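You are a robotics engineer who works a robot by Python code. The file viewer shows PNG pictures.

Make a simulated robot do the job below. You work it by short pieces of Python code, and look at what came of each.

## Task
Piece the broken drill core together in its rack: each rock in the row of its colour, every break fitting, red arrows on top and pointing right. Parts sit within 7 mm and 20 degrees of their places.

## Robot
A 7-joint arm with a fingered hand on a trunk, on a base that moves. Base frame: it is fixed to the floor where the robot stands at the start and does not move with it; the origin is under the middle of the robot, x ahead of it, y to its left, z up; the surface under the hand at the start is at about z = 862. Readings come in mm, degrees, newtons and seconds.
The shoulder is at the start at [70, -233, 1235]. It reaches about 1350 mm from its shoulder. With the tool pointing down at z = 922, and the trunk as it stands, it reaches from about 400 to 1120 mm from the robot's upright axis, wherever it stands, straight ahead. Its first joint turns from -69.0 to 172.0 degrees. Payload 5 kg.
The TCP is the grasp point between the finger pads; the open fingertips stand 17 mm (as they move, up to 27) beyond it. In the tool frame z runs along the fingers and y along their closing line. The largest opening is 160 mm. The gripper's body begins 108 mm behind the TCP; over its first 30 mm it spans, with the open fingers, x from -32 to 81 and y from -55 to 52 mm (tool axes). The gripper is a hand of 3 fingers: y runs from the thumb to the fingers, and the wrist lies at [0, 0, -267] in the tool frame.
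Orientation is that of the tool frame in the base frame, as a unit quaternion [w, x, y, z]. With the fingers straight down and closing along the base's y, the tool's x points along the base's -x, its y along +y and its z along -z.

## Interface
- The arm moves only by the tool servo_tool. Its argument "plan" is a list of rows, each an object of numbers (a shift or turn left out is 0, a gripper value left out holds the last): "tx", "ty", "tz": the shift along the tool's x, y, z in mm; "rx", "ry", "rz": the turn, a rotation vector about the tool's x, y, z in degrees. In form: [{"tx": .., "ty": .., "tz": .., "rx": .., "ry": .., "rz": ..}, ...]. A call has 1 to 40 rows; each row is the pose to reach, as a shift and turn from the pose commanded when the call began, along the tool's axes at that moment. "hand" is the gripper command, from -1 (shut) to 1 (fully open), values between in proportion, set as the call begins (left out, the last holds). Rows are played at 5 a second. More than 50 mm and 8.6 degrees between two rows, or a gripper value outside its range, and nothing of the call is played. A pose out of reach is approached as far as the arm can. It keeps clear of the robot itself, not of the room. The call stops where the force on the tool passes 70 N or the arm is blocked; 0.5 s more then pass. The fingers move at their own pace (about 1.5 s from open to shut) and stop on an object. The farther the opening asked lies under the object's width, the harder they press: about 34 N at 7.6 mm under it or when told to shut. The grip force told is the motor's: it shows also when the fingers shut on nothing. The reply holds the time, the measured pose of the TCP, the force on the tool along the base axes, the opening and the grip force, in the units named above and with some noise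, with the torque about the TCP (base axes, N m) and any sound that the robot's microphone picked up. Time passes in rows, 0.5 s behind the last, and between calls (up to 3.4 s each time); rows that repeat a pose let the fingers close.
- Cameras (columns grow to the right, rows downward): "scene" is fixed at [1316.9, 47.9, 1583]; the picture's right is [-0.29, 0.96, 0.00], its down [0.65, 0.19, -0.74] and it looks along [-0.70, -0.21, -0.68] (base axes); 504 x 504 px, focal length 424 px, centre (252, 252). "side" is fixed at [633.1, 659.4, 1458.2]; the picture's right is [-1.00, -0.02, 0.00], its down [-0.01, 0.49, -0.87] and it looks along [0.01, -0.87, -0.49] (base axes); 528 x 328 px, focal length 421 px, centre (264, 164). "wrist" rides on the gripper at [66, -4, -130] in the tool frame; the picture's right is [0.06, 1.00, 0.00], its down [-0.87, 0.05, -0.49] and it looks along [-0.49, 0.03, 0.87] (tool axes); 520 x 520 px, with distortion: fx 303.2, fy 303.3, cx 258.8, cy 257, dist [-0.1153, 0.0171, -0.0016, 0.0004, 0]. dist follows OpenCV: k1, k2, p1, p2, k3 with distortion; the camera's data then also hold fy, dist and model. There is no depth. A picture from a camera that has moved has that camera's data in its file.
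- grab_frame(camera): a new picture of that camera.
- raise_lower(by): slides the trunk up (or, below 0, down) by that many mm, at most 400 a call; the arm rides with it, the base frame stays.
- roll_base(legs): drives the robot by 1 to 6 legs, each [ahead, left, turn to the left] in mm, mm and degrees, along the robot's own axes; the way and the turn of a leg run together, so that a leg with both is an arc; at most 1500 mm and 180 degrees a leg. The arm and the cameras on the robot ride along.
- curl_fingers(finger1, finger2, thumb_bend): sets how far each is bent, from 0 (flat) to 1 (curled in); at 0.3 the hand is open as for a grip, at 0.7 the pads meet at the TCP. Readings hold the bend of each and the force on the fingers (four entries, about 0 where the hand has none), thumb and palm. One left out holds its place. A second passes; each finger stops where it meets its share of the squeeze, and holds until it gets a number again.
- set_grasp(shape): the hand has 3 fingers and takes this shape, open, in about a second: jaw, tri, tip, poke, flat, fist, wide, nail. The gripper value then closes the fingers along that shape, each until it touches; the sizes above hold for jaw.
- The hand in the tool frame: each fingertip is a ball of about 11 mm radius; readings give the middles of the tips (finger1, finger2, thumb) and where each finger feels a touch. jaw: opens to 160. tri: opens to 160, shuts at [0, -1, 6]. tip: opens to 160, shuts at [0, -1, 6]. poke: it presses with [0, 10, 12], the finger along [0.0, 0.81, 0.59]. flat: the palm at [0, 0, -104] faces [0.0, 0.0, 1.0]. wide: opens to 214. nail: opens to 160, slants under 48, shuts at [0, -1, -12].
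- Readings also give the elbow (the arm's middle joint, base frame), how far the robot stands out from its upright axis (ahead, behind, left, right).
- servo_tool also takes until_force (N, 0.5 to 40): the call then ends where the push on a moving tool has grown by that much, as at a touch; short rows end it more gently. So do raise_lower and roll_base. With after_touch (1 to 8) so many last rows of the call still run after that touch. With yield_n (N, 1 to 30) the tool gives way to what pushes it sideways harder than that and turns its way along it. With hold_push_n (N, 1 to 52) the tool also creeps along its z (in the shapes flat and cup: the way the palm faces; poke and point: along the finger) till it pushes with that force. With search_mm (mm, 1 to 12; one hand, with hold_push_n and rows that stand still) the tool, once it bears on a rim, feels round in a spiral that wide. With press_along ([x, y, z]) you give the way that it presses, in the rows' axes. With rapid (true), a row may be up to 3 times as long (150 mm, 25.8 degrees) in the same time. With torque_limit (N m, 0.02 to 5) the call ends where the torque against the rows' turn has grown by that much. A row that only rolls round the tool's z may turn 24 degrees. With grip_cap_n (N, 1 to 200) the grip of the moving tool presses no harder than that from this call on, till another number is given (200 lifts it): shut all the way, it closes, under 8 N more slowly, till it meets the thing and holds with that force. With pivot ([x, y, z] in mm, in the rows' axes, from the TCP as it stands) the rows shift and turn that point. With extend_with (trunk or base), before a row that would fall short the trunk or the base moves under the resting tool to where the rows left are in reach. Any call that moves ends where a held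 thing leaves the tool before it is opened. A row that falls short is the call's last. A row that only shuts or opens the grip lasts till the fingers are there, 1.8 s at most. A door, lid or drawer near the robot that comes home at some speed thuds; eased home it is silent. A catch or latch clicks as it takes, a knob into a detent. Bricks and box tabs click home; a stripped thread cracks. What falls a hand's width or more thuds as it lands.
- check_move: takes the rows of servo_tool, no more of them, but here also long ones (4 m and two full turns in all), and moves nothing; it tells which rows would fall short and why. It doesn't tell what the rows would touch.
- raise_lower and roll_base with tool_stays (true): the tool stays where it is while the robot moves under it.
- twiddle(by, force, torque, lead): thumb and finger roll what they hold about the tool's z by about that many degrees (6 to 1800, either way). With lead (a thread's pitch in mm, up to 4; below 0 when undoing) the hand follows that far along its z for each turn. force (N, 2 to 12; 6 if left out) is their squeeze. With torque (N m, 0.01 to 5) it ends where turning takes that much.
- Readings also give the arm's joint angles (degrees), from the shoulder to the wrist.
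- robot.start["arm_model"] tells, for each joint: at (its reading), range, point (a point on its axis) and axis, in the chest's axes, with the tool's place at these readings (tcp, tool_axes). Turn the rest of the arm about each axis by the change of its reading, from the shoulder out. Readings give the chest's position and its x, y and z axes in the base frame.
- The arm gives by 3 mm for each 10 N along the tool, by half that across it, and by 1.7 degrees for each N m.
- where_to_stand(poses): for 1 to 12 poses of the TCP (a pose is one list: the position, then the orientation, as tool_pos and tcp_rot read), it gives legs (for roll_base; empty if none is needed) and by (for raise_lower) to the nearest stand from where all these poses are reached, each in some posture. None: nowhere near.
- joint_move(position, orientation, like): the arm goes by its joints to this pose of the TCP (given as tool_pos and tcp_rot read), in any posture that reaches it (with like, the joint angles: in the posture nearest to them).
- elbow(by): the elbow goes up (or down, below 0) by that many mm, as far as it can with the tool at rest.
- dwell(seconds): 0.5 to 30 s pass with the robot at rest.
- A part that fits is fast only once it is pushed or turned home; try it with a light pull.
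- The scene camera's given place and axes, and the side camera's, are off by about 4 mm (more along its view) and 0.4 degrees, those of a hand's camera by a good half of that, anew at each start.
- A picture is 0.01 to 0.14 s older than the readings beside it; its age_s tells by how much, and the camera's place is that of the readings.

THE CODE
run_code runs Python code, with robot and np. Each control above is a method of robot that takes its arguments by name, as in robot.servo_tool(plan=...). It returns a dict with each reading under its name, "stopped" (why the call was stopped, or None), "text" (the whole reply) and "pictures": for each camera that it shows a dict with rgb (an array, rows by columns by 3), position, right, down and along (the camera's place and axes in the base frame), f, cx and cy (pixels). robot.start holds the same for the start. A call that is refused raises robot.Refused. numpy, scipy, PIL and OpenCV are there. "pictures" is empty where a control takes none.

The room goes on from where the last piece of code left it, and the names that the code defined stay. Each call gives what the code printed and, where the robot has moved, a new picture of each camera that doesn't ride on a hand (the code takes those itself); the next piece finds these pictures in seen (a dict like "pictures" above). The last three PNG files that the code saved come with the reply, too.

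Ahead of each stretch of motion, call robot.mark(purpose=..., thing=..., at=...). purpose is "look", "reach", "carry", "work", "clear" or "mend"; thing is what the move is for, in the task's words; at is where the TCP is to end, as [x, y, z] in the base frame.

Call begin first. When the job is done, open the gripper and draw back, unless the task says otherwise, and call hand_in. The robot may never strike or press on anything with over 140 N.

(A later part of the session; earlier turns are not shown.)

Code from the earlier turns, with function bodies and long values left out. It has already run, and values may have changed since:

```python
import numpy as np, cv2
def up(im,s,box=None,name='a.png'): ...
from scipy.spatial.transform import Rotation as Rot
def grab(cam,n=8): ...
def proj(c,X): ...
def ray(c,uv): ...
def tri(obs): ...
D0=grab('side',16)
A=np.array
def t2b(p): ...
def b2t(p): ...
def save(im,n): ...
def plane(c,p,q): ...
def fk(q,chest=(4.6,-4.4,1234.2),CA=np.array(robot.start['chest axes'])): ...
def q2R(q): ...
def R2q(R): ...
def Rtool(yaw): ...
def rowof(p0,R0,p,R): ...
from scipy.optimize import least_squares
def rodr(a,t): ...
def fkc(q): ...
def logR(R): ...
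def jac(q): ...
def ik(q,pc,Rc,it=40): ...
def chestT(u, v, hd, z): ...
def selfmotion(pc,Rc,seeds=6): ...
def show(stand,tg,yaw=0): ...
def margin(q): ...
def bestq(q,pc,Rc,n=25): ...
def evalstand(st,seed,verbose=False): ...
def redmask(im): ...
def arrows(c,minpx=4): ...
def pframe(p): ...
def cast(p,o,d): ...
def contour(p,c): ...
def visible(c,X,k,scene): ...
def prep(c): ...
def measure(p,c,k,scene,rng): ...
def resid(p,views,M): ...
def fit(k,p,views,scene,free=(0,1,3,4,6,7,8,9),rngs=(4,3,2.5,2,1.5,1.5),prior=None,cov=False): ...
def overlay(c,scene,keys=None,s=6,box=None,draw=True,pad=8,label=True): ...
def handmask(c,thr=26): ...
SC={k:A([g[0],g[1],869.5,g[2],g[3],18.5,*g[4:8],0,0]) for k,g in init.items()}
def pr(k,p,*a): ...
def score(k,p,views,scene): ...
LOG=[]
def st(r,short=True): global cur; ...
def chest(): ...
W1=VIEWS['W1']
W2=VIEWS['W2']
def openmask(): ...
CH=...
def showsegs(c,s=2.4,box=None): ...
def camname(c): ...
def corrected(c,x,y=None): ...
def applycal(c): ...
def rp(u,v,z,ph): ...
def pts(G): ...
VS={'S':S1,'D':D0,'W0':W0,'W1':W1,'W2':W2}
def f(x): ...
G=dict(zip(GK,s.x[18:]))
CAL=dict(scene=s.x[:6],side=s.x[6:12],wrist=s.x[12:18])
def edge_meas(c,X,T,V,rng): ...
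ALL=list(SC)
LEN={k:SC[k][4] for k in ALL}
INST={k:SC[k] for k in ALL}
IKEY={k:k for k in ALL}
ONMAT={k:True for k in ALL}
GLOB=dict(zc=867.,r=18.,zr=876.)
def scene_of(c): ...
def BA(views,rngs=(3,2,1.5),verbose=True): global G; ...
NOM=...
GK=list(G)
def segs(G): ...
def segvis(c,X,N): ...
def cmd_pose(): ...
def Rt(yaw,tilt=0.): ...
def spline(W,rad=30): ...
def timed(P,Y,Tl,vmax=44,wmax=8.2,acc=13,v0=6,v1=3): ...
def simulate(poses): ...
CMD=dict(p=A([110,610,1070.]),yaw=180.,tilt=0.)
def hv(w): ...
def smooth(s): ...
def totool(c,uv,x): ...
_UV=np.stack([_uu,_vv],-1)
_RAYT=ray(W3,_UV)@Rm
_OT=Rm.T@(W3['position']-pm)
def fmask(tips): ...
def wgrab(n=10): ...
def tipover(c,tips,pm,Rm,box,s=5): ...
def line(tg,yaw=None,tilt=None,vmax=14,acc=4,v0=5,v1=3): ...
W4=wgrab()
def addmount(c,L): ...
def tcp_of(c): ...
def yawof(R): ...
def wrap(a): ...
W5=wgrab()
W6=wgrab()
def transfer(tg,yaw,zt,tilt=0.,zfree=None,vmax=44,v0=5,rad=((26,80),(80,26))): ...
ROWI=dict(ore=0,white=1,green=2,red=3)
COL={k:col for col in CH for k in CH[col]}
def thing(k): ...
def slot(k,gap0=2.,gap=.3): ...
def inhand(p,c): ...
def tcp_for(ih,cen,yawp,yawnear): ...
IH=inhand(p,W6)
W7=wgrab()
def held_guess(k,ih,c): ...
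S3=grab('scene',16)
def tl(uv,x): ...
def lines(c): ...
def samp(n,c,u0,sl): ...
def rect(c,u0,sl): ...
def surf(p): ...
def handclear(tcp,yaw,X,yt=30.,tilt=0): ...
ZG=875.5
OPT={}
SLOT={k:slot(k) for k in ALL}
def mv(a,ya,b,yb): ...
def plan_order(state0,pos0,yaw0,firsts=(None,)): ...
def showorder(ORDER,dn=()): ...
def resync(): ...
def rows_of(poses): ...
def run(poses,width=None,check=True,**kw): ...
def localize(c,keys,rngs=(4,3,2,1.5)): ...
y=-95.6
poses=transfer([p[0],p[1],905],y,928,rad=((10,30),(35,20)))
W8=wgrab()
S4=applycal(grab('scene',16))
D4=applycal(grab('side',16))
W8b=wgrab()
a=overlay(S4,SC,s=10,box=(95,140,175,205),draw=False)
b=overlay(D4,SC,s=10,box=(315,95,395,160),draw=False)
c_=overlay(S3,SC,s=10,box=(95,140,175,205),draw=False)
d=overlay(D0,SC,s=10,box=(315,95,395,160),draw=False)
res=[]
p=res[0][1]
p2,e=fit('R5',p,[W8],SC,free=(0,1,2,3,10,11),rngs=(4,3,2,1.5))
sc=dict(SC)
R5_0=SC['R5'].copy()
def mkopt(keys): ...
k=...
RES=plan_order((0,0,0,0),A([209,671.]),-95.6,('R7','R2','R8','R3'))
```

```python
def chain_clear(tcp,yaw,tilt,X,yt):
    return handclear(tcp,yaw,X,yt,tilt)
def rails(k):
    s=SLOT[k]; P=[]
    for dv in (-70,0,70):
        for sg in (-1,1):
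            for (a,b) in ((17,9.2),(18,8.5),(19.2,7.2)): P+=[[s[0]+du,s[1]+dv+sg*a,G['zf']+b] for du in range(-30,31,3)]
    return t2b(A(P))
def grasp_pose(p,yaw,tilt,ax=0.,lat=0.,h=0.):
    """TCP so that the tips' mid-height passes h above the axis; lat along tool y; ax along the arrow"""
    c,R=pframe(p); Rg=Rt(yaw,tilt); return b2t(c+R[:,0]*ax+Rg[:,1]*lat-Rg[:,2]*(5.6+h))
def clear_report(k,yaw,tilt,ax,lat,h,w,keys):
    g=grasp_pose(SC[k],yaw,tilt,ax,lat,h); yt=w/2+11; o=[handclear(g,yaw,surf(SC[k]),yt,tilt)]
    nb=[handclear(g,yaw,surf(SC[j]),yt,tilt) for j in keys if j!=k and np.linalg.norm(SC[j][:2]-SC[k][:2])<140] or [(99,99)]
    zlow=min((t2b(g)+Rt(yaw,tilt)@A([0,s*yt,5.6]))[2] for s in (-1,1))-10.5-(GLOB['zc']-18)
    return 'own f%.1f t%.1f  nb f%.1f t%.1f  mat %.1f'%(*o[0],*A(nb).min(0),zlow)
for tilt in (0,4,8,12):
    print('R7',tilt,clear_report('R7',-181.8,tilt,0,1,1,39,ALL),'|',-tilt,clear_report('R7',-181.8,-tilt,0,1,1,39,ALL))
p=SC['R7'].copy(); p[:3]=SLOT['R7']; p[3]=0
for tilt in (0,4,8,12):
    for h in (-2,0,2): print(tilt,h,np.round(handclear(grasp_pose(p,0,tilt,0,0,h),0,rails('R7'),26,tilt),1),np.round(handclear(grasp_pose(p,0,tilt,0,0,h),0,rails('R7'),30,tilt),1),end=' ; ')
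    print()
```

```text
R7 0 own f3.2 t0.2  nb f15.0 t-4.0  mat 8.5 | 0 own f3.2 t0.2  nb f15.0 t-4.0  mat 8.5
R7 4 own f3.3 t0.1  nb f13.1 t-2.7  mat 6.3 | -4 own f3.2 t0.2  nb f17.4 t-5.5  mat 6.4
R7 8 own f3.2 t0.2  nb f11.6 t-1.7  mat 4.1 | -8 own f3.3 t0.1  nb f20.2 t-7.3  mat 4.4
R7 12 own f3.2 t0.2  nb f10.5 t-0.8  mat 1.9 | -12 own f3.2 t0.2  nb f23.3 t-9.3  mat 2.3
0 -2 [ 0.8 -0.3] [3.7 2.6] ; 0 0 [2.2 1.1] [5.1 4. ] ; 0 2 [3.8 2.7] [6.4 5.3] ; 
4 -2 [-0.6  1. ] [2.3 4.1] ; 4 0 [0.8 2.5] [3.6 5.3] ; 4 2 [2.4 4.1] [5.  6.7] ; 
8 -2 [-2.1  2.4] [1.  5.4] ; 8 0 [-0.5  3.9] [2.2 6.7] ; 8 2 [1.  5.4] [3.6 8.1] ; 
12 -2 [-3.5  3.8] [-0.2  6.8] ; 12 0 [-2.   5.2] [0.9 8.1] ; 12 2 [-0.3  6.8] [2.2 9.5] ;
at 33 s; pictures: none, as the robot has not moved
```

```python
def arrow_pose(p,c):
    q=p.copy(); q[10]=0; m=redmask(c['rgb'])
    if 'mask' in c: m=m*~c['mask']
    y,x=np.nonzero(m>.5)
    if len(x)==0: return None
    d=ray(c,np.stack([x+.5,y+.5],1)); t,lab=cast(q,c['position'],d); ok=lab==1
    if ok.sum()<6: return None
    cen,R=pframe(q); X=(c['position']+d[ok]*t[ok,None]-cen)@R; ph=np.degrees(np.arctan2(-X[:,1],X[:,2]))
    ok=np.abs(X[:,0])<22; X=X[ok]; ph=ph[ok]
    if len(ph)<6: return None
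    sh=X[:,0]<-2; hd=X[:,0]>3
    return dict(roll=round(float(np.median(ph)),1),x0=round(float(np.percentile(X[:,0],.3)),1),x1=round(float(np.percentile(X[:,0],99.9)),1),fwd=bool(hd.sum()>0 and sh.sum()>0 and np.ptp(ph[hd])>np.ptp(ph[sh])),n=len(ph))
for k,c in (('R7',W4),('R7',W7),('R8',W4),('R10',W4),('R3',W8),('R1',W8),('R6',W8)): print(k,arrow_pose(SC[k],c))
GP={}
def hover_of(g,yaw,tilt,d=27): return g-b2t(Rt(yaw,tilt)[:,2])*d
def reach(k,yaw,tilt=0.,ax=0.,lat=1.,h=0.,w=41,zt=935,lift=None,mark='reach',rad=((14,60),(70,22)),pre=0):
    global Wc
    p=SC[k]; yaw=yaw+wrap(2*(p[3]-yaw))/2; GP[k]=dict(yaw=yaw,tilt=tilt,ax=ax,lat=lat,h=h,w=w)
    g=grasp_pose(p,yaw,tilt,ax,lat,h); robot.mark(purpose=mark,thing=thing(k),at=t2b(g).tolist())
    poses=transfer(hover_of(g,yaw,tilt),yaw,zt,tilt,rad=rad); sm=simulate(poses); print(len(poses),sm)
    assert sm['elbow_u']<340
    run(poses,width=w); return look(k)
def look(k,show=True):
    global Wc
    Wc=wgrab(); addmount(Wc,cur); print('dev',localize(Wc,[j for j in ALL if j!=k]).round(2))
    p,e=fit(k,SC[k],[Wc],SC,free=(0,1,3),rngs=(5,3,2,1.5)); s_=score(k,p,[Wc],SC); ar=arrow_pose(p,Wc); pr(k,SC[k]); pr(k,p,e,s_); print(ar,'tcp',b2t(tcp_of(Wc)[0]).round(1))
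    ok=s_>.45 and np.linalg.norm(p[:2]-SC[k][:2])<3 and ar is not None and abs(wrap(ar['roll']-SC[k][10]))<8 and ar['fwd']
    if ok: SC[k]=p
    if show: save(showsegs(Wc,1.8),'a.png')
    return ok
ok=reach('R7',-181.8,tilt=9,lat=2,h=0,w=39,zt=932,mark='mend',rad=((12,30),(35,18))); print(ok)
```

```text
R7 {'roll': 3.6, 'x0': -18.3, 'x1': 15.7, 'fwd': True, 'n': 900}
R7 {'roll': -0.2, 'x0': -17.3, 'x1': 16.6, 'fwd': True, 'n': 748}
R8 {'roll': 0.2, 'x0': -17.2, 'x1': 16.1, 'fwd': True, 'n': 323}
R10 {'roll': -0.8, 'x0': -17.0, 'x1': 15.8, 'fwd': True, 'n': 242}
R3 {'roll': 1.8, 'x0': -17.6, 'x1': 16.1, 'fwd': True, 'n': 419}
R1 {'roll': 1.4, 'x0': -17.6, 'x1': 15.7, 'fwd': True, 'n': 247}
R6 {'roll': 12.4, 'x0': 2.8, 'x1': 14.1, 'fwd': False, 'n': 84}
15 {'q': [76, 75, -104, 88, -71, 0, 108], 'margin': 11, 'elbow_u': 284, 'j7': (21, 108)}
t36.0 stop: None tcp [207.5 586.2 904.7] yaw 178.0 tilt 9.0 F [-1.1 -0.7 -0.2] w 38.5 g 0.1 q [75, 75, -103, 88, -71, 0, 108] el [279, 268, 1463]
   tips [[14.7, 29.9, 6.3], [-15.7, 30.3, 7.3], [0.3, -31.0, 4.6]] [0.0, 0.1, 0.1, 0.0, 0.0, 0.1] []
dev [ 0.11  1.14  0.31 -0.04  0.06  0.02]
R7   u  208.5 v 579.6 z 872.8 yaw 178.2 L  75.1 r 18.0 tail( 0.00  0.00) head(-0.84  0.00) roll  0.0
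R7   u  209.3 v 579.5 z 872.8 yaw 178.2 L  75.1 r 18.0 tail( 0.00  0.00) head(-0.84  0.00) roll  0.0 0.25 0.74
{'roll': 0.0, 'x0': -17.7, 'x1': 16.4, 'fwd': True, 'n': 849} tcp [208.5 586.4 904.5]
True
at 36 s; pictures: scene, side, a.png
```

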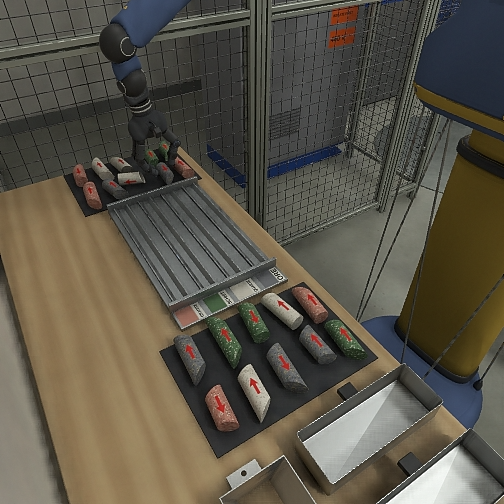

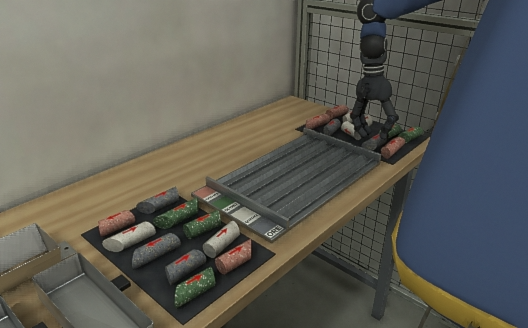

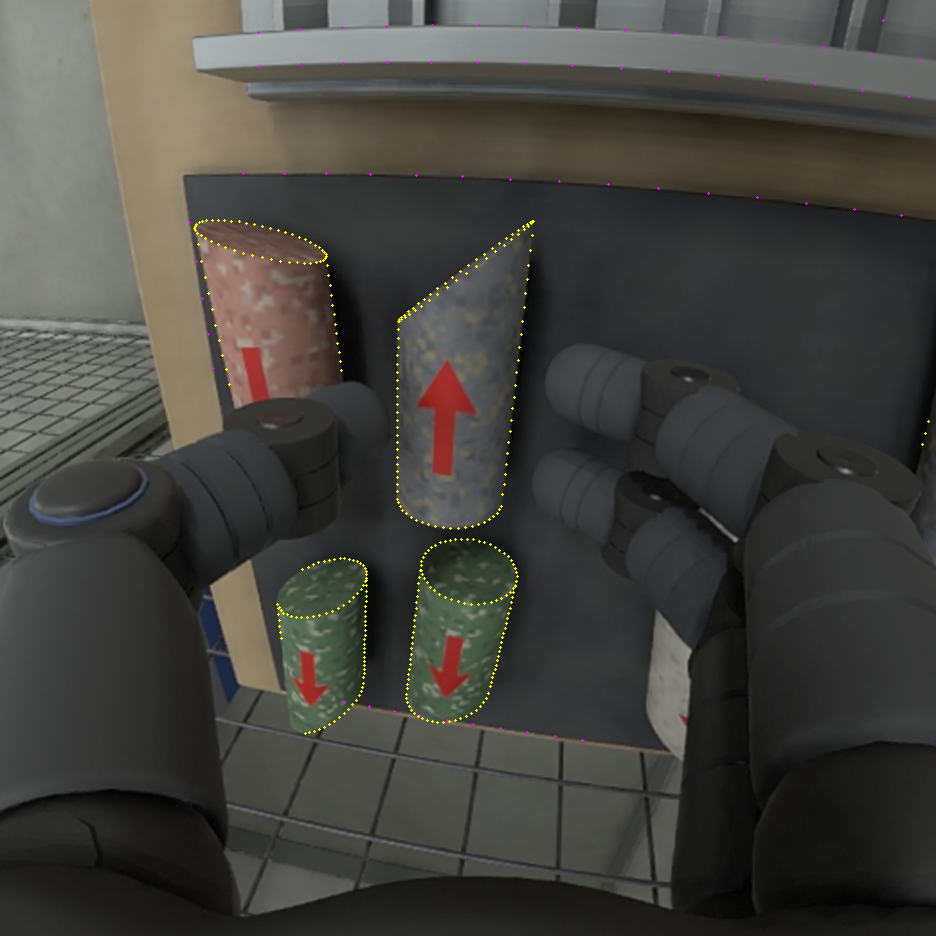

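```python
def descend(k,guard=8):
    a=GP[k]; p=SC[k]; pt,R=tcp_of(Wc); yaw=a['yaw']+wrap(2*(p[3]-a['yaw']))/2; g=grasp_pose(p,yaw,a['tilt'],a['ax'],a['lat'],a['h'])
    tg=CMD['p']+g-b2t(pt); yc=CMD['yaw']+wrap(yaw-yawof(R)); print('corr',(g-b2t(pt)-(g-CMD['p'])).round(1),round(yc-CMD['yaw'],1))
    if guard: return run(line(tg,yc,vmax=5,acc=3,v0=4,v1=3),until_force=guard)
    return run(line(tg,yc,vmax=10,acc=4,v0=4,v1=3))
def close(k,show=True,n=2):
    global Wc,IH
    r=run([(CMD['p'],CMD['yaw'],CMD['tilt'])]*n,width=20,grip_cap_n=GRIP)
    Wc=wgrab(); addmount(Wc,cur); localize(Wc,[j for j in ALL if j!=k])
    p,e=fit(k,SC[k],[Wc],SC,free=(0,1,2,3),rngs=(5,3,2,1.5)); ar=arrow_pose(p,Wc); p[10]=ar['roll']; pr(k,p,e,score(k,p,[Wc],SC)); SC[k]=p; IH=inhand(p,Wc); print('in hand',IH[0].round(1),ar)
    if show: save(showsegs(Wc,1.8),'a.png')
    return r
GRIP=25
r=descend('R7')
if not r['stopped'] and abs(r['ft_force'][2])<5: close('R7')
```

```text
corr [0.3 0.2 0.2] 0.1
t37.5 stop: None tcp [208.7 582.1 879.3] yaw 178.0 tilt 9.1 F [0.  0.  1.9] w 38.6 g 0.1 q [73, 74, -103, 87, -69, -1, 107] el [271, 275, 1454]
   tips [[14.7, 29.9, 6.3], [-15.7, 30.3, 7.3], [0.3, -31.0, 4.6]] [0.0, 0.0, 0.1, 0.1, 3.1, 0.0] ['touch: [-, -, [-0.4, -30.4, 8.3]]']
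t38.7 stop: None tcp [209.2 581.1 877.7] yaw 178.2 tilt 9.1 F [ 0.4 -1.2  1.3] w 31.6 g 25.0 q [73, 74, -103, 87, -69, -1, 107] el [274, 275, 1456]
   tips [[14.7, 23.2, 5.4], [-15.0, 23.0, 5.9], [-0.3, -28.8, 3.8]] [10.7, 11.4, 0.0, 0.1, 22.9, 0.1] ['mean force: [0.05, 0.04, 1.93]', 'touch: [[15.5, 14.5, 7.1], [-15.2, 14.6, 8.1], [0.4, -20.8, 6.2]]']
R7   u  209.3 v 579.4 z 872.9 yaw 178.1 L  75.1 r 18.0 tail( 0.00  0.00) head(-0.84  0.00) roll  0.1 0.19 0.73
in hand [ 0.4 -1.5  5.8] {'roll': 0.1, 'x0': -17.7, 'x1': 16.7, 'fwd': True, 'n': 1155}
at 39 s; pictures: scene, side, a.png
```

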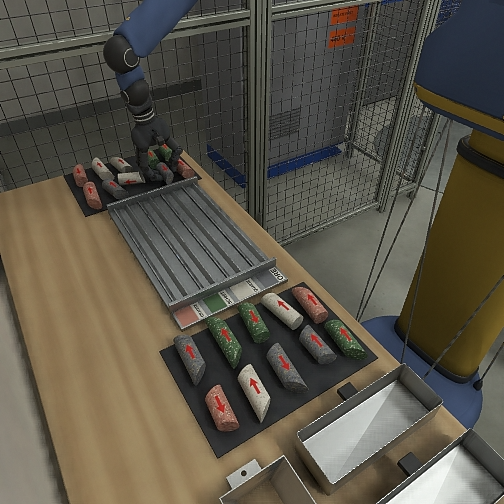

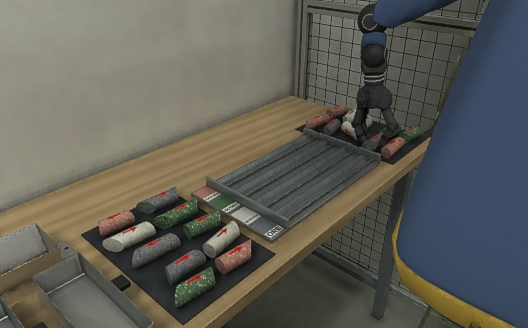

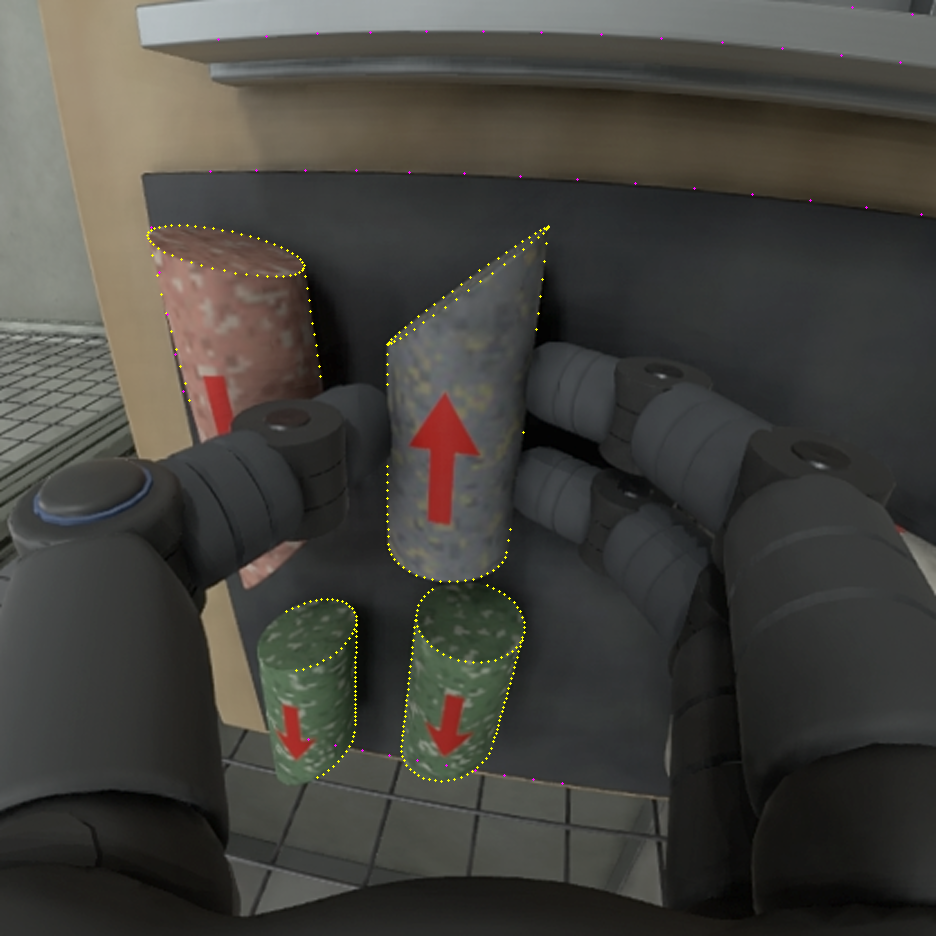

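```python
def tool_for(ih,cen,yawp,yawnear,tilt):
    R=Rt(0,tilt)@ih[1]; d=yawof(R); y=yawnear+wrap(yawp-d-yawnear)
    return b2t(t2b(cen)-Rt(y,tilt)@ih[0]),y
PL={}
def carry(k,yawnear,tgt,off,tilt=None,zt=None,show=True,mark='carry'):
    """carry the held piece to tgt+off"""
    tilt=GP[k]['tilt'] if tilt is None else tilt; PL[k]=dict(tgt=A(tgt,float),tilt=tilt)
    tg,y=tool_for(IH,A(tgt)+off,G['phi'],yawnear,tilt); zt=zt or 938
    robot.mark(purpose=mark,thing=thing(k),at=t2b(tool_for(IH,tgt,G['phi'],yawnear,tilt)[0]).tolist())
    poses=transfer(tg,y,max(zt,tg[2]+8),tilt,v0=2.5,rad=((24,80),(80,20))); sm=simulate(poses); print(len(poses),sm); assert sm['elbow_u']<340
    r=run(poses)
    if r['stopped']: return False
    return lookheld(k,show)
def lookheld(k,show=True):
    global Wc,IH
    Wc=wgrab(); addmount(Wc,cur); SC[k]=held_guess(k,IH,Wc); Wc['occ']=[k]
    p,e=fit(k,SC[k],[Wc],SC,free=(0,1,2,3,11),rngs=(6,4,3,2,1.5)); ar=arrow_pose(p,Wc); p[10]=ar['roll']
    p,e=fit(k,p,[Wc],SC,free=(0,1,2,3,11),rngs=(2,1.5)); ih=inhand(p,Wc); SC[k]=p; s_=score(k,p,[Wc],SC)
    print('dev',localize(Wc,[j for j in ALL if j!=k]).round(2),'in hand',ih[0].round(1),'was',IH[0].round(1),'score %.2f'%s_)
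    IH=ih; SC[k]=held_guess(k,IH,Wc); pr(k,SC[k],SC[k][11]); print('target',PL[k]['tgt'].round(1),'tcp',b2t(tcp_of(Wc)[0]).round(1))
    if show: save(showsegs(Wc,1.8),'a.png')
    return s_>.4
ok=carry('R7',0,slot('R7'),[6,0,14]); print(ok)
```

```text
28 {'q': [75, 50, -109, 125, -67, -34, -16], 'margin': 8, 'elbow_u': 285, 'j7': (-16, 107)}
t44.8 stop: None tcp [-259.1  547.5  900.5] yaw -0.3 tilt 8.8 F [ 0.4  0.1 -2. ] w 30.9 g 25.5 q [76, 50, -111, 125, -66, -34, -16] el [138, 463, 1410]
   tips [[14.7, 23.2, 5.4], [-15.0, 23.0, 5.9], [-0.3, -28.8, 3.8]] [10.3, 11.1, 0.1, 0.0, 21.0, 0.0] ['touch: [[15.4, 15.0, 7.1], [-14.8, 15.2, 8.0], [0.4, -19.5, 6.3]]']
dev [-0.81  2.75  1.68 -0.02 -0.01  0.02] in hand [ 0.3 -1.4  6.2] was [ 0.4 -1.5  5.8] score 0.60
R7   u -262.2 v 550.9 z 895.1 yaw  -0.4 L  75.1 r 18.0 tail( 0.00  0.00) head(-0.84  0.00) roll -1.1 -0.27
target [-265.   549.8  881.3] tcp [-262.4  548.6  900.9]
True
at 45 s; pictures: scene, side, a.png
```

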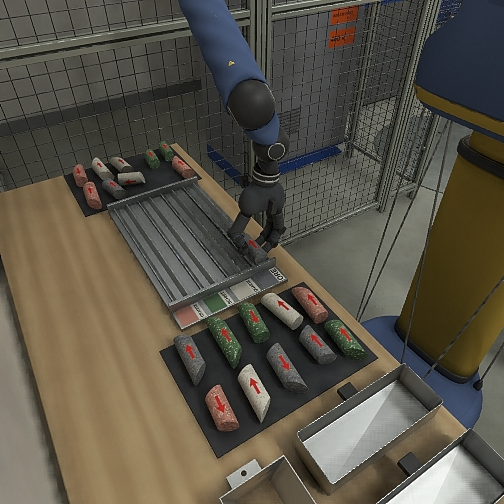

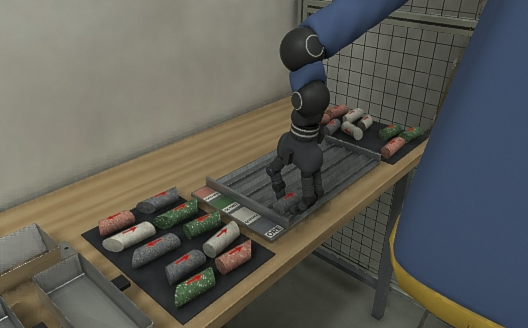

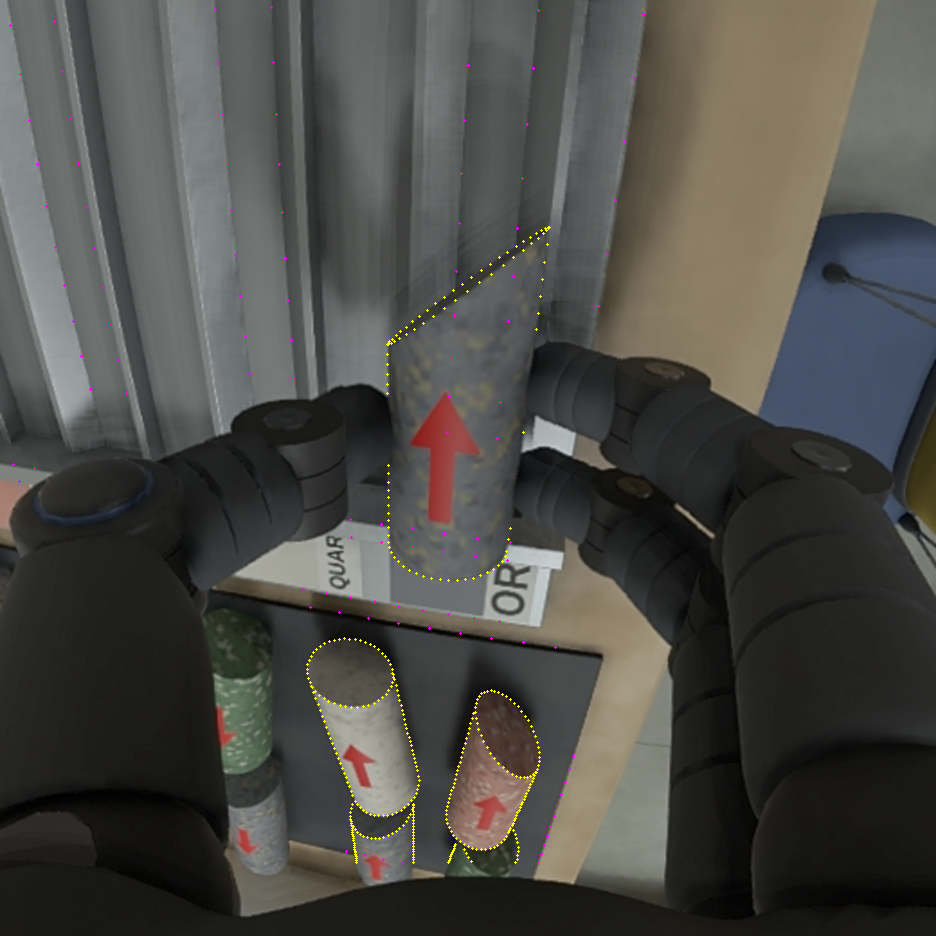

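```python
def fmask(tips):
    m=np.zeros((520,520),bool)
    for i,(x,y,z) in enumerate(tips):
        s=np.sign(y); ay=abs(y); d=ay-32
        if i<2: J=[(A([x,y,z]),11.),(A([x,ay+11,-6]),11.5),(A([x,ay+18.4-d*.1,-14]),15.5),(A([x,55+d*.75,-35]),14),(A([x,60.6+d*.5,-55.5]),18.5),(A([x,45+d*.25,-85]),16),(A([x,34,-112]),17)]
        else: J=[(A([x,y,z]),12.5),(A([x,-ay-5,-8]),13),(A([x,-ay-9,-19.5]),17),(A([x,-49-d*.8,-38]),15),(A([x,-56-d*.6,-58]),19),(A([x,-44-d*.3,-85]),16),(A([x,-32,-112]),17)]
        for (a,ra),(b,rb) in zip(J[:-1],J[1:]):
            for t in np.linspace(0,1,4):
                cc=a+(b-a)*t-_OT; rr=ra+(rb-ra)*t; al=_RAYT@cc; m|=(al>0)&(cc@cc-al*al<rr*rr)
    m[484:]=True; return cv2.dilate(m.astype(np.uint8),np.ones((7,7),np.uint8))>0
def paint(c,p):
    q=p.copy(); q[4]+=6; q[5]+=2.5; return cast(q,c['position'],ray(c,_UV))[1]>0
W9=Wc; W9['fm']=fmask(cur['fingertips']); W9['mask']=W9['fm']|paint(W9,SC['R7'])
im=W9['rgb'].copy(); im[W9['mask'],2]=np.minimum(im[W9['mask'],2],190)+60; up(im,1.6,name='b.png')
INST['R5b']=SC['R5'].copy(); IKEY['R5b']='R5'; ONMAT['R5b']=True
INST['R7b']=INST['R7'].copy(); INST['R7b'][[0,1,3]]=[209.3,579.5,178.2]; IKEY['R7b']='R7'; ONMAT['R7b']=True
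W8['inst']={k:k for k in ALL}; W8['inst'].update(R5='R5b',R7='R7b'); W8['mask']=fmask([[15.5,30.7,6.3],[-15.0,31.1,6.4],[0.2,-32.9,4.3]])
W9['inst']={k:k for k in ALL if k!='R7'}; W9['inst'].update(R5='R5b')
VS['W8']=W8; VS['W9']=W9
for n,c,i in (('W5',W5,5),('W6',W6,6)):
    c['inst']={k:k for k in ALL}; c['mask']=fmask(LOG[i]['fingertips']); VS[n]=c
import inspect
src_dev=[.6,.6,.6,.07,.07,.07]
def BA(views,rngs=(3,2,1.5),verbose=True):
    global G
    for rg in rngs:
        names=sorted({n for c in views.values() for n in c['inst'].values()}); wv=[n for n,c in views.items() if camname(c)=='wrist']
        x0=np.r_[CAL['scene'],CAL['side'],CAL['wrist'],[G[k] for k in GK],GLOB['zc'],GLOB['r'],GLOB['zr'],[LEN[k] for k in ALL],np.concatenate([INST[n][[0,1,3]] for n in names]),np.concatenate([views[n].get('dev',np.zeros(6)) for n in wv])]
        iG=18; iZ=iG+len(GK); iL=iZ+3; iI=iL+20; iD=iI+3*len(names); ci=dict(scene=0,side=6,wrist=12)
        def inst(x,n):
            p=INST[n].copy(); j=iI+3*names.index(n); p[[0,1,3]]=x[j:j+3]; p[2]=x[iZ] if ONMAT[n] else x[iZ+2]; p[5]=x[iZ+1]; p[4]=x[iL+ALL.index(IKEY[n])]; return p
        def cam(x,vn):
            c=views[vn]; j=ci[camname(c)]; return corrected(c,x[j:j+6],x[iD+6*wv.index(vn):][:6] if vn in wv else None)
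        blocks=[]
        for vn,c in views.items():
            cc=list(range(ci[camname(c)],ci[camname(c)]+6)); sc=scene_of(c); w=1 if vn in wv else .7
            X,T,N=segs(G); m=edge_meas(c,X,T,segvis(c,X,N),rg)
            if m is not None: blocks.append((vn,None,m,cc+list(range(iG,iZ)),w))
            for k,n in c['inst'].items():
                m=measure(INST[n],c,k,sc,rg*(1 if vn in wv else .8))
                if m is not None: j=iI+3*names.index(n); blocks.append((vn,n,m,cc+[iZ,iZ+1,iZ+2,iL+ALL.index(k),j,j+1,j+2],w*.6))
        def rb(x,b):
            c=cam(x,b[0]); m=b[2]; X=(segs(dict(zip(GK,x[iG:iZ])))[0] if b[1] is None else contour(inst(x,b[1]),c)[0])[m[0]]
            return ((proj(c,X)-m[1])*m[2]).sum(1)*m[3]
        x=x0.copy(); n=len(x); pw=np.full(n,1/30.); pm=x0.copy(); pm[:18]=0; pm[iD:]=0
        pw[:18]=1/np.r_[4,4,15,.4,.4,.4,4,4,15,.4,.4,.4,2.2,2.2,6,.25,.25,.25]; pw[iD:]=1/np.tile(src_dev,len(wv))
        j=iG+GK.index('pitch'); pm[j]=70; pw[j]=1/.1
        Js=[]
        for b in blocks:
            r0=rb(x,b); J=[]
            for j in b[3]: xx=x.copy(); xx[j]+=.01; J.append((rb(xx,b)-r0)/.01)
            J=A(J).T; cols=list(b[3])
            if b[0] in wv: J=np.hstack([J,J[:,:6]]); cols+=list(range(iD+6*wv.index(b[0]),iD+6*wv.index(b[0])+6))
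            Js.append((r0,J,cols,b[4]))
        dx=np.zeros(n)
        for it in range(8):
            H=np.diag(pw**2); g=pw**2*(x-pm)
            for r0,J,cols,w in Js:
                r=r0+J@dx[cols]; ww=w*w/(1+(r/max(.4,rg/3))**2); H[np.ix_(cols,cols)]+=J.T@(J*ww[:,None]); g[cols]+=J.T@(ww*r0)
            dx=-np.linalg.solve(H,g)
        x=x+dx; sd=np.sqrt(np.diag(np.linalg.inv(H)))
        for nm in ci: CAL[nm]=x[ci[nm]:ci[nm]+6].copy()
        G=dict(zip(GK,x[iG:iZ])); GLOB.update(zc=x[iZ],r=x[iZ+1],zr=x[iZ+2])
        for i,k in enumerate(ALL): LEN[k]=x[iL+i]
        for nm in names: INST[nm][:]=inst(x,nm)
        for i,vn in enumerate(wv): views[vn]['dev']=x[iD+6*i:iD+6*i+6].copy()
        for c in views.values(): applycal(c)
    if verbose:
        print(x[:18].round(2).reshape(3,6)); print('sd',sd[12:18].round(2)); print(' '.join('%s %.1f(%.1f)'%(k,G[k],sd[iG+i]) for i,k in enumerate(GK)),'phi %.2f'%G['phi']); print({k:round(float(v),2) for k,v in GLOB.items()},sd[iZ:iL].round(2))
        for col in CH: print(col,[round(float(LEN[k]),1) for k in CH[col]],round(sum(LEN[k] for k in CH[col]),1))
        print('inner',round(G['uR']-G['uL'],1),'rms',{vn:round(float(np.sqrt(np.mean(np.minimum(np.concatenate([r0+J@dx[cols] for (r0,J,cols,w),b in zip(Js,blocks) if b[0]==vn])**2,1)))),2) for vn in views})
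        for n in wv: print(n,views[n]['dev'].round(2))
BA(VS,rngs=(3,2,1.5,1.5))
save(showsegs(W9,2.2),'a.png')
```

```text
[[ 0.46 -1.8  -8.8  -0.11  0.01 -0.07]
 [-3.01 -1.73 -2.67  0.03 -0.2   0.09]
 [-0.25 -0.36  4.82 -0.04 -0.1   0.03]]
sd [0.42 1.23 2.21 0.06 0.07 0.09]
phi -0.3(0.1) uL -302.2(0.6) uR 115.7(0.4) t 7.4(0.1) zw 885.3(2.5) zf 862.1(2.5) v0 515.2(0.4) v1 792.7(0.6) ulab -360.5(0.6) zm 852.0(2.5) aL -632.8(1.2) bL -381.6(0.7) cL 484.2(0.6) dL 855.0(0.8) aR 147.9(0.4) bR 400.2(0.9) cR 483.3(0.5) dR 854.6(1.0) phm -0.2(0.1) pitch 70.0(0.1) hw 8.3(0.1) vc 654.1(0.3) phi -0.25
{'zc': 871.69, 'r': 17.97, 'zr': 876.0} [ 2.5   0.05 30.  ]
red [80.5, 95.0, 70.2, 89.9, 74.5] 410.1
green [70.0, 75.1, 100.3, 79.6, 85.5] 410.5
white [90.4, 70.2, 95.3, 85.6, 70.2] 411.6
ore [74.9, 90.3, 75.0, 89.9, 80.0] 410.2
inner 417.9 rms {'S': 0.22, 'D': 0.23, 'W0': 0.2, 'W1': 0.21, 'W2': 0.21, 'W3': 0.22, 'W4': 0.24, 'W8': 0.23, 'W9': 0.27, 'W5': 0.21, 'W6': 0.24}
W0 [ 0.39 -0.29 -0.46 -0.04 -0.04 -0.01]
W1 [-0.84 -0.2   0.38 -0.02  0.07  0.04]
W2 [ 0.71  1.26 -0.09  0.1  -0.03 -0.08]
W3 [ 0.14 -0.02  0.31 -0.01  0.    0.  ]
W4 [-0.34 -0.75 -0.3  -0.02  0.01  0.04]
W8 [-0.19  0.21 -0.39  0.02  0.    0.03]
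W9 [ 0.04  0.77  0.16  0.03 -0.01  0.  ]
W5 [-0.05 -0.74  0.41 -0.04 -0.   -0.01]
W6 [ 0.12 -0.26  0.03 -0.03  0.   -0.02]
at 45 s; pictures: b.png, a.png
```

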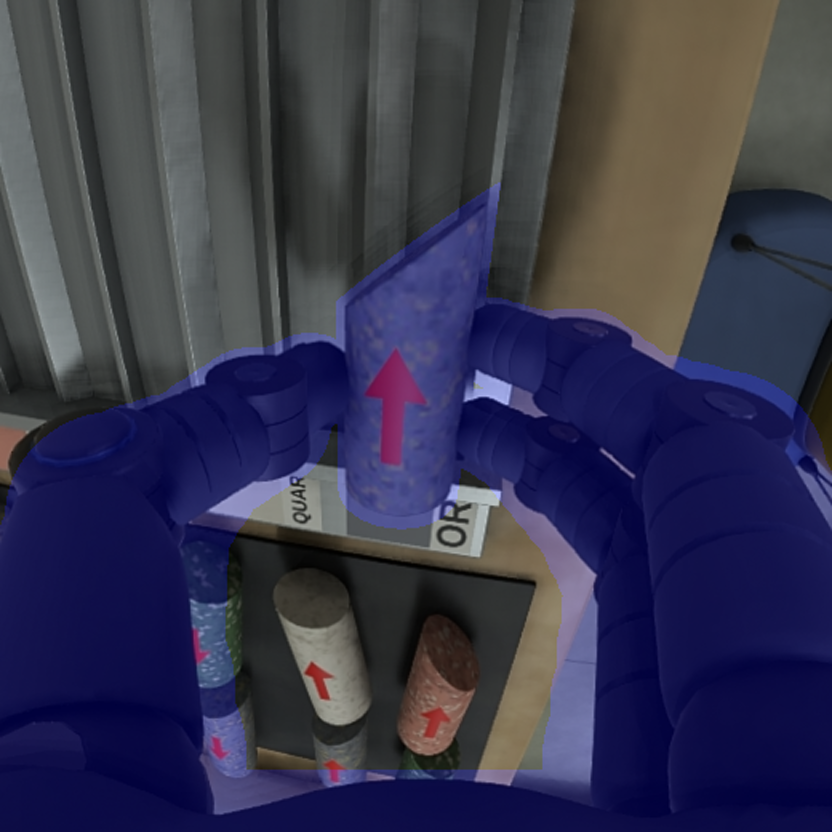

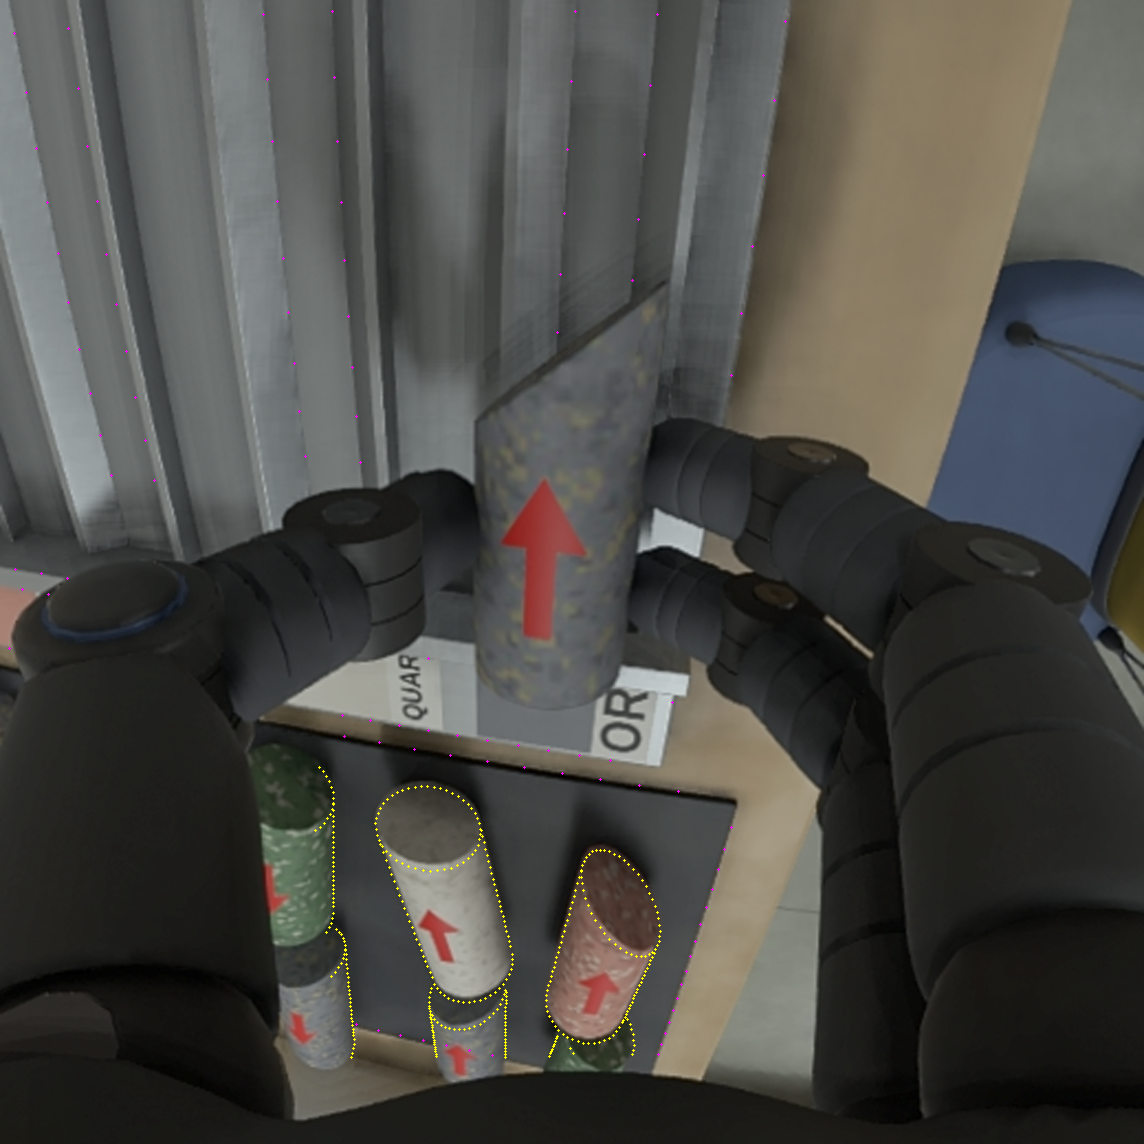

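```python
PLACED={}
for k in ALL:
    if k not in ('R7','R5'): SC[k]=INST[k].copy()
SC['R5']=INST['R5b'].copy()
ZR=G['zf']+18.2
def slot(k,gap0=2.,gap=.3):
    col=COL[k]; i=CH[col].index(k); u=G['uL']+gap0+sum(NOM[j]+gap for j in CH[col][:i])+NOM[k]/2
    return b2t(rp(u,G['vc']+(ROWI[col]-1.5)*70,ZR,G['phi']))
SLOT={k:slot(k) for k in ALL}
def lookheld(k,show=True,new=True):
    global Wc,IH
    if new: Wc=wgrab(); addmount(Wc,cur)
    Wc['mask']=fm=fmask(cur['fingertips']); SC[k]=held_guess(k,IH,Wc)
    p,e=fit(k,SC[k],[Wc],SC,free=(0,1,2,3,11),rngs=(6,4,3,2,1.5)); ar=arrow_pose(p,Wc); p[10]=ar['roll']
    p,e=fit(k,p,[Wc],SC,free=(0,1,2,3,11),rngs=(2,1.5)); ih=inhand(p,Wc); SC[k]=p; s_=score(k,p,[Wc],SC)
    Wc['mask']=fm|paint(Wc,p); dev=localize(Wc,[j for j in ALL if j!=k]); Wc['mask']=fm
    print('dev',dev.round(2),'in hand',ih[0].round(1),'was',IH[0].round(1),'score %.2f'%s_)
    IH=ih; SC[k]=held_guess(k,IH,Wc); pr(k,SC[k],SC[k][11]); print('target',PL[k]['tgt'].round(1),'tcp',b2t(tcp_of(Wc)[0]).round(1))
    if show: save(showsegs(Wc,1.8),'a.png')
    return s_>.4
def setdown(k,tgt=None,via=None,guard=6,dz=-.4,tilt=None):
    tgt=PL[k]['tgt'] if tgt is None else A(tgt,float); p=SC[k]; tilt=CMD['tilt'] if tilt is None else tilt
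    dy=wrap(G['phi']-p[3]); yaw=CMD['yaw']+dy
    shift=b2t((Rt(yaw,tilt)-Rt(CMD['yaw'],CMD['tilt']))@IH[0])
    tg=CMD['p']+(tgt+[0,0,dz]-p[:3])-shift; print('delta',(tg-CMD['p']).round(1),round(dy,1))
    if via is None: via=[min(2,abs(p[0]-tgt[0]))*np.sign(p[0]-tgt[0]),0,3]
    P=spline([CMD['p'],tg+via,tg],2.); s=smooth(np.linalg.norm(P-P[0],axis=1)/np.linalg.norm(tg+via-P[0]))
    poses=timed(P,CMD['yaw']+dy*s,CMD['tilt']+(tilt-CMD['tilt'])*s,vmax=5,acc=1.6,v0=4,v1=1.2)
    return run(poses,until_force=guard)
PL['R7']['tgt']=slot('R7'); lookheld('R7',show=False,new=False)
r=setdown('R7'); lookheld('R7')
```

```text
dev [-0.18  1.09  0.4   0.   -0.07 -0.02] in hand [-0.3 -2.   7.6] was [ 0.3 -1.4  6.2] score 0.60
R7   u -260.7 v 551.0 z 893.9 yaw  -0.5 L  75.1 r 18.0 tail( 0.00  0.00) head(-0.84  0.00) roll -1.1 -0.37
target [-263.2  549.9  880.3] tcp [-260.4  547.9  901.2]
delta [ -2.5  -1.1 -14.1] 0.3
t46.1 stop: None tcp [-262.2  545.   888. ] yaw 0.2 tilt 8.6 F [-0.4 -0.5  0.4] w 31.0 g 24.7 q [75, 49, -111, 124, -65, -34, -18] el [139, 467, 1400]
   tips [[14.7, 23.2, 5.4], [-15.0, 23.0, 5.9], [-0.3, -28.8, 3.8]] [12.5, 11.7, 0.0, 0.0, 21.2, 0.0] ['touch: [[14.6, 15.9, 8.1], [-15.0, 16.0, 8.2], [0.1, -20.0, 6.3]]']
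dev [ 1.19  0.06 -0.54  0.05 -0.04  0.06] in hand [-1.  -2.3  8.4] was [-0.3 -2.   7.6] score 0.50
R7   u -263.6 v 549.8 z 879.5 yaw   0.1 L  75.1 r 18.0 tail( 0.00  0.00) head(-0.84  0.00) roll -3.1 -0.38
target [-263.2  549.9  880.3] tcp [-262.6  546.2  887.4]
at 46 s; pictures: scene, side, a.png
```

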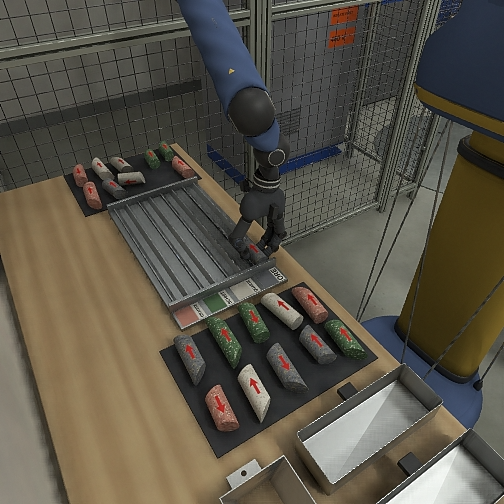

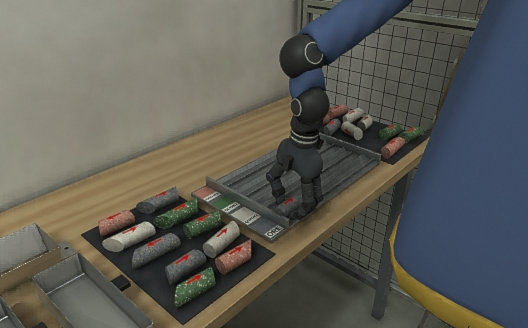

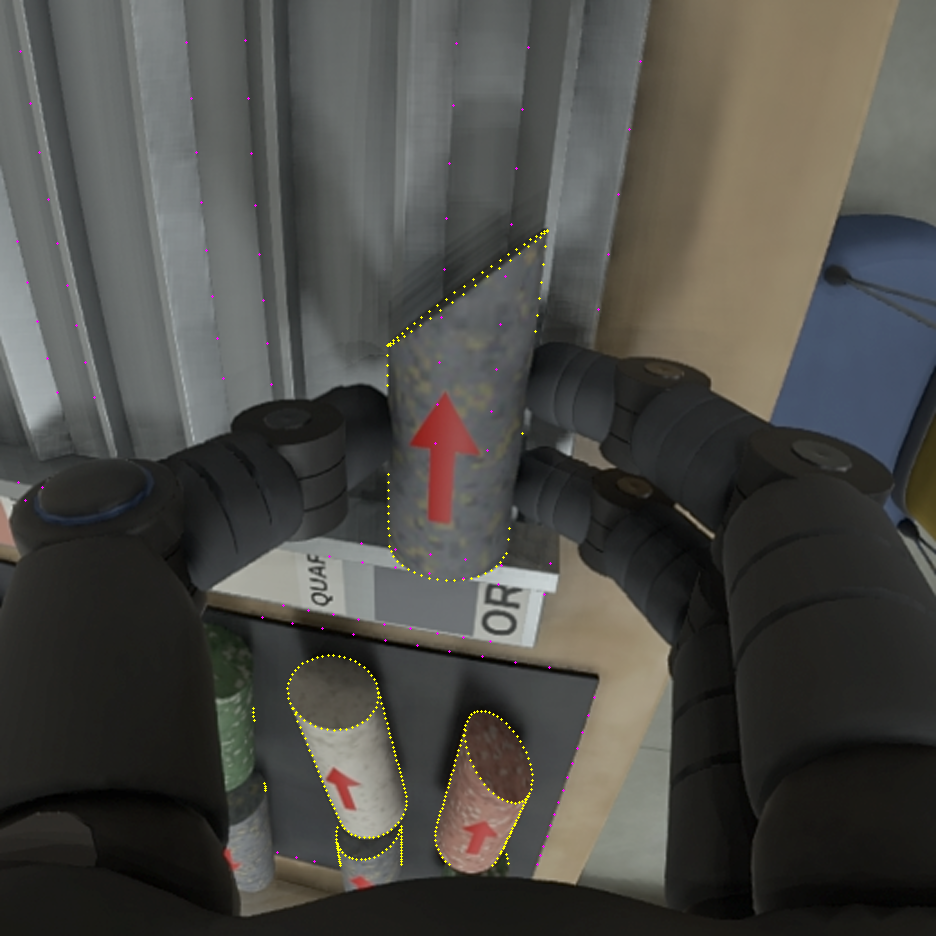

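```python
def release(k,w=40,show=True):
    global Wc
    robot.mark(purpose='clear',thing=thing(k),at=t2b(CMD['p']).tolist())
    r=run([(CMD['p'],CMD['yaw'],CMD['tilt'])],width=w)
    return lookplaced(k,show)
def lookplaced(k,show=True):
    global Wc
    Wc=wgrab(); addmount(Wc,cur); p=SC[k].copy(); p[2]=ZR; p[11]=0; fm=Wc['mask']
    Wc['mask']=fm|paint(Wc,p); dev=localize(Wc,[j for j in ALL if j!=k]); Wc['mask']=fm
    p,e=fit(k,p,[Wc],SC,free=(0,1,3),rngs=(4,3,2,1.5)); ar=arrow_pose(p,Wc); p[10]=ar['roll']
    p,e=fit(k,p,[Wc],SC,free=(0,1,3),rngs=(2,1.5)); SC[k]=p; PLACED[k]=Wc; pr(k,p,e,score(k,p,[Wc],SC)); print('  off target',(p[:3]-PL[k]['tgt']).round(1),'off slot',(p[:2]-SLOT[k][:2]).round(1),'dev',dev.round(1),ar)
    if show: save(showsegs(Wc,1.8),'a.png')
release('R7')
rest=[k for k in ALL if k not in PLACED]
for tilt in (0,3,6,9):
    for ax in (0,3): print(tilt,ax,clear_report('L10',-5.6,tilt,ax,2,0,39,rest))
```

```text
t47.4 stop: None tcp [-262.9  546.9  887.5] yaw 0.0 tilt 8.8 F [ 1.1  0.4 -0.2] w 38.6 g 0.1 q [75, 49, -111, 124, -65, -34, -18] el [139, 467, 1400]
   tips [[14.1, 29.6, 5.6], [-14.7, 30.1, 7.4], [0.5, -31.4, 4.6]] [0.1, 0.1, 0.1, 0.0, 0.5, 0.1] ['mean force: [-0.76, 0.08, 0.9]', 'touch: [-, -, [-0.5, -19.7, 7.1]]']
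R7   u -263.1 v 550.2 z 880.3 yaw   0.3 L  75.1 r 18.0 tail( 0.00  0.00) head(-0.84  0.00) roll  0.1 0.36 0.51
  off target [0.  0.3 0. ] off slot [0.  0.3] dev [-1.   0.5  0.4  0.  -0.   0. ] {'roll': 0.1, 'x0': -15.5, 'x1': 18.0, 'fwd': True, 'n': 1044}
0 0 own f4.2 t-0.9  nb f49.1 t-0.1  mat 7.5
0 3 own f4.2 t-0.9  nb f51.9 t0.6  mat 7.5
3 0 own f4.3 t-0.8  nb f48.7 t0.9  mat 5.8
3 3 own f4.3 t-0.8  nb f51.4 t1.6  mat 5.8
6 0 own f4.2 t-0.9  nb f48.2 t1.7  mat 4.1
6 3 own f4.2 t-0.9  nb f50.9 t2.4  mat 4.1
9 0 own f4.3 t-0.8  nb f47.8 t2.4  mat 2.4
9 3 own f4.3 t-0.8  nb f50.5 t3.1  mat 2.4
at 47 s; pictures: scene, side, a.png
```

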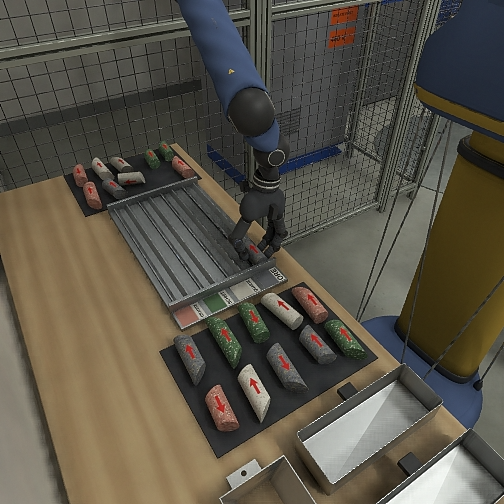

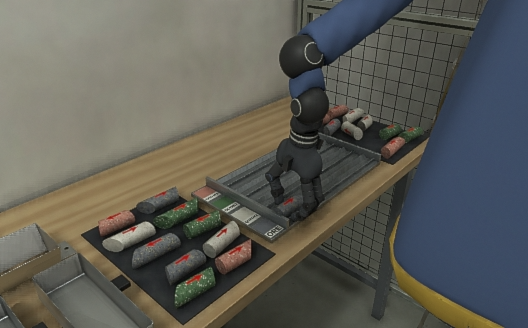

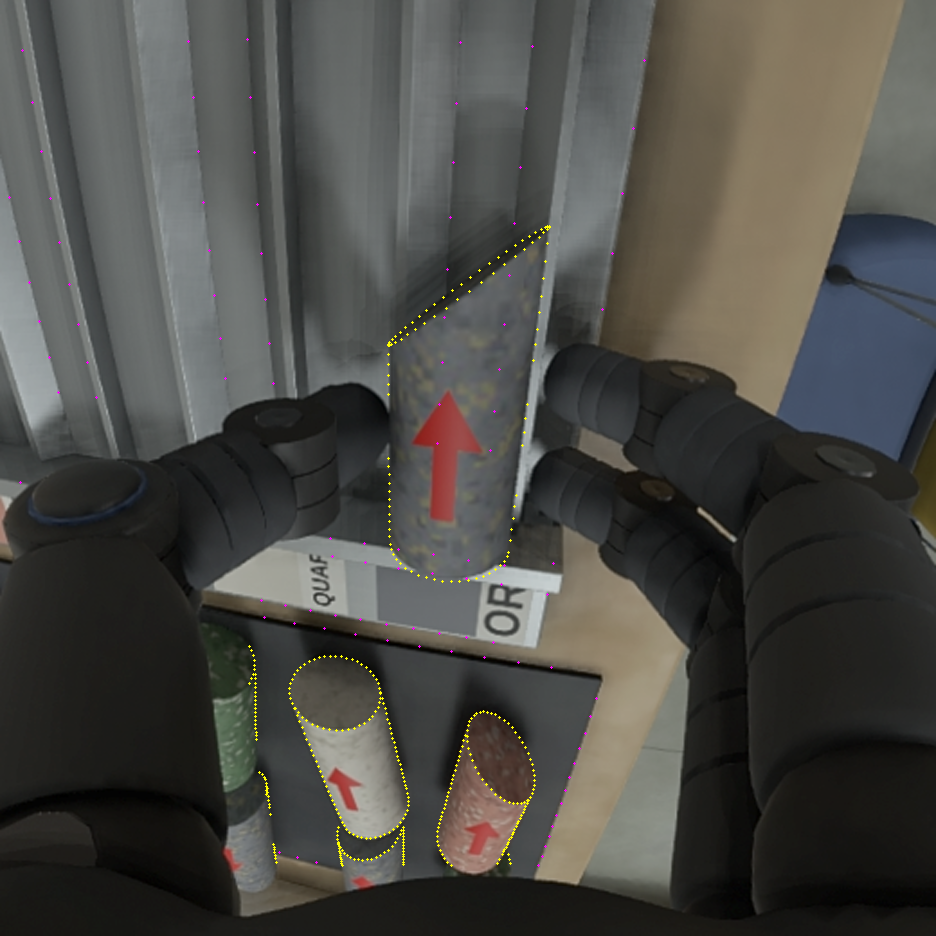

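```python
def unwrap(p,c,S=12):
    xs,ss=np.meshgrid(np.arange(-24,24,1/S)+.5/S,np.arange(12,-12,-1/S)-.5/S); cen,R=pframe(p)
    X=np.stack([xs,18*np.sin(ss/18),18*np.cos(ss/18)],-1)@R.T+cen; q=proj(c,X)-.5
    return cv2.remap(c['rgb'],q[...,0].astype(np.float32),q[...,1].astype(np.float32),cv2.INTER_CUBIC)
ims=[unwrap(INST[n],c) for n,c in (('R7',W6),('R7',W4),('R8',W4),('L8',W1),('L8',W9),('R3',W8),('R5',W2),('R4',W2))]
for im in ims:
    for x in range(-20,21,5): cv2.line(im,((x+24)*12,0),((x+24)*12,288),(255,255,0) if x==0 else (0,120,255))
    for s_ in range(-10,11,5): cv2.line(im,(0,(12-s_)*12),(576,(12-s_)*12),(255,255,0) if s_==0 else (0,120,255))
save(np.vstack([np.hstack(ims[i:i+2]) for i in range(0,8,2)]),'a.png')
```

```text
at 47 s; pictures: a.png
```

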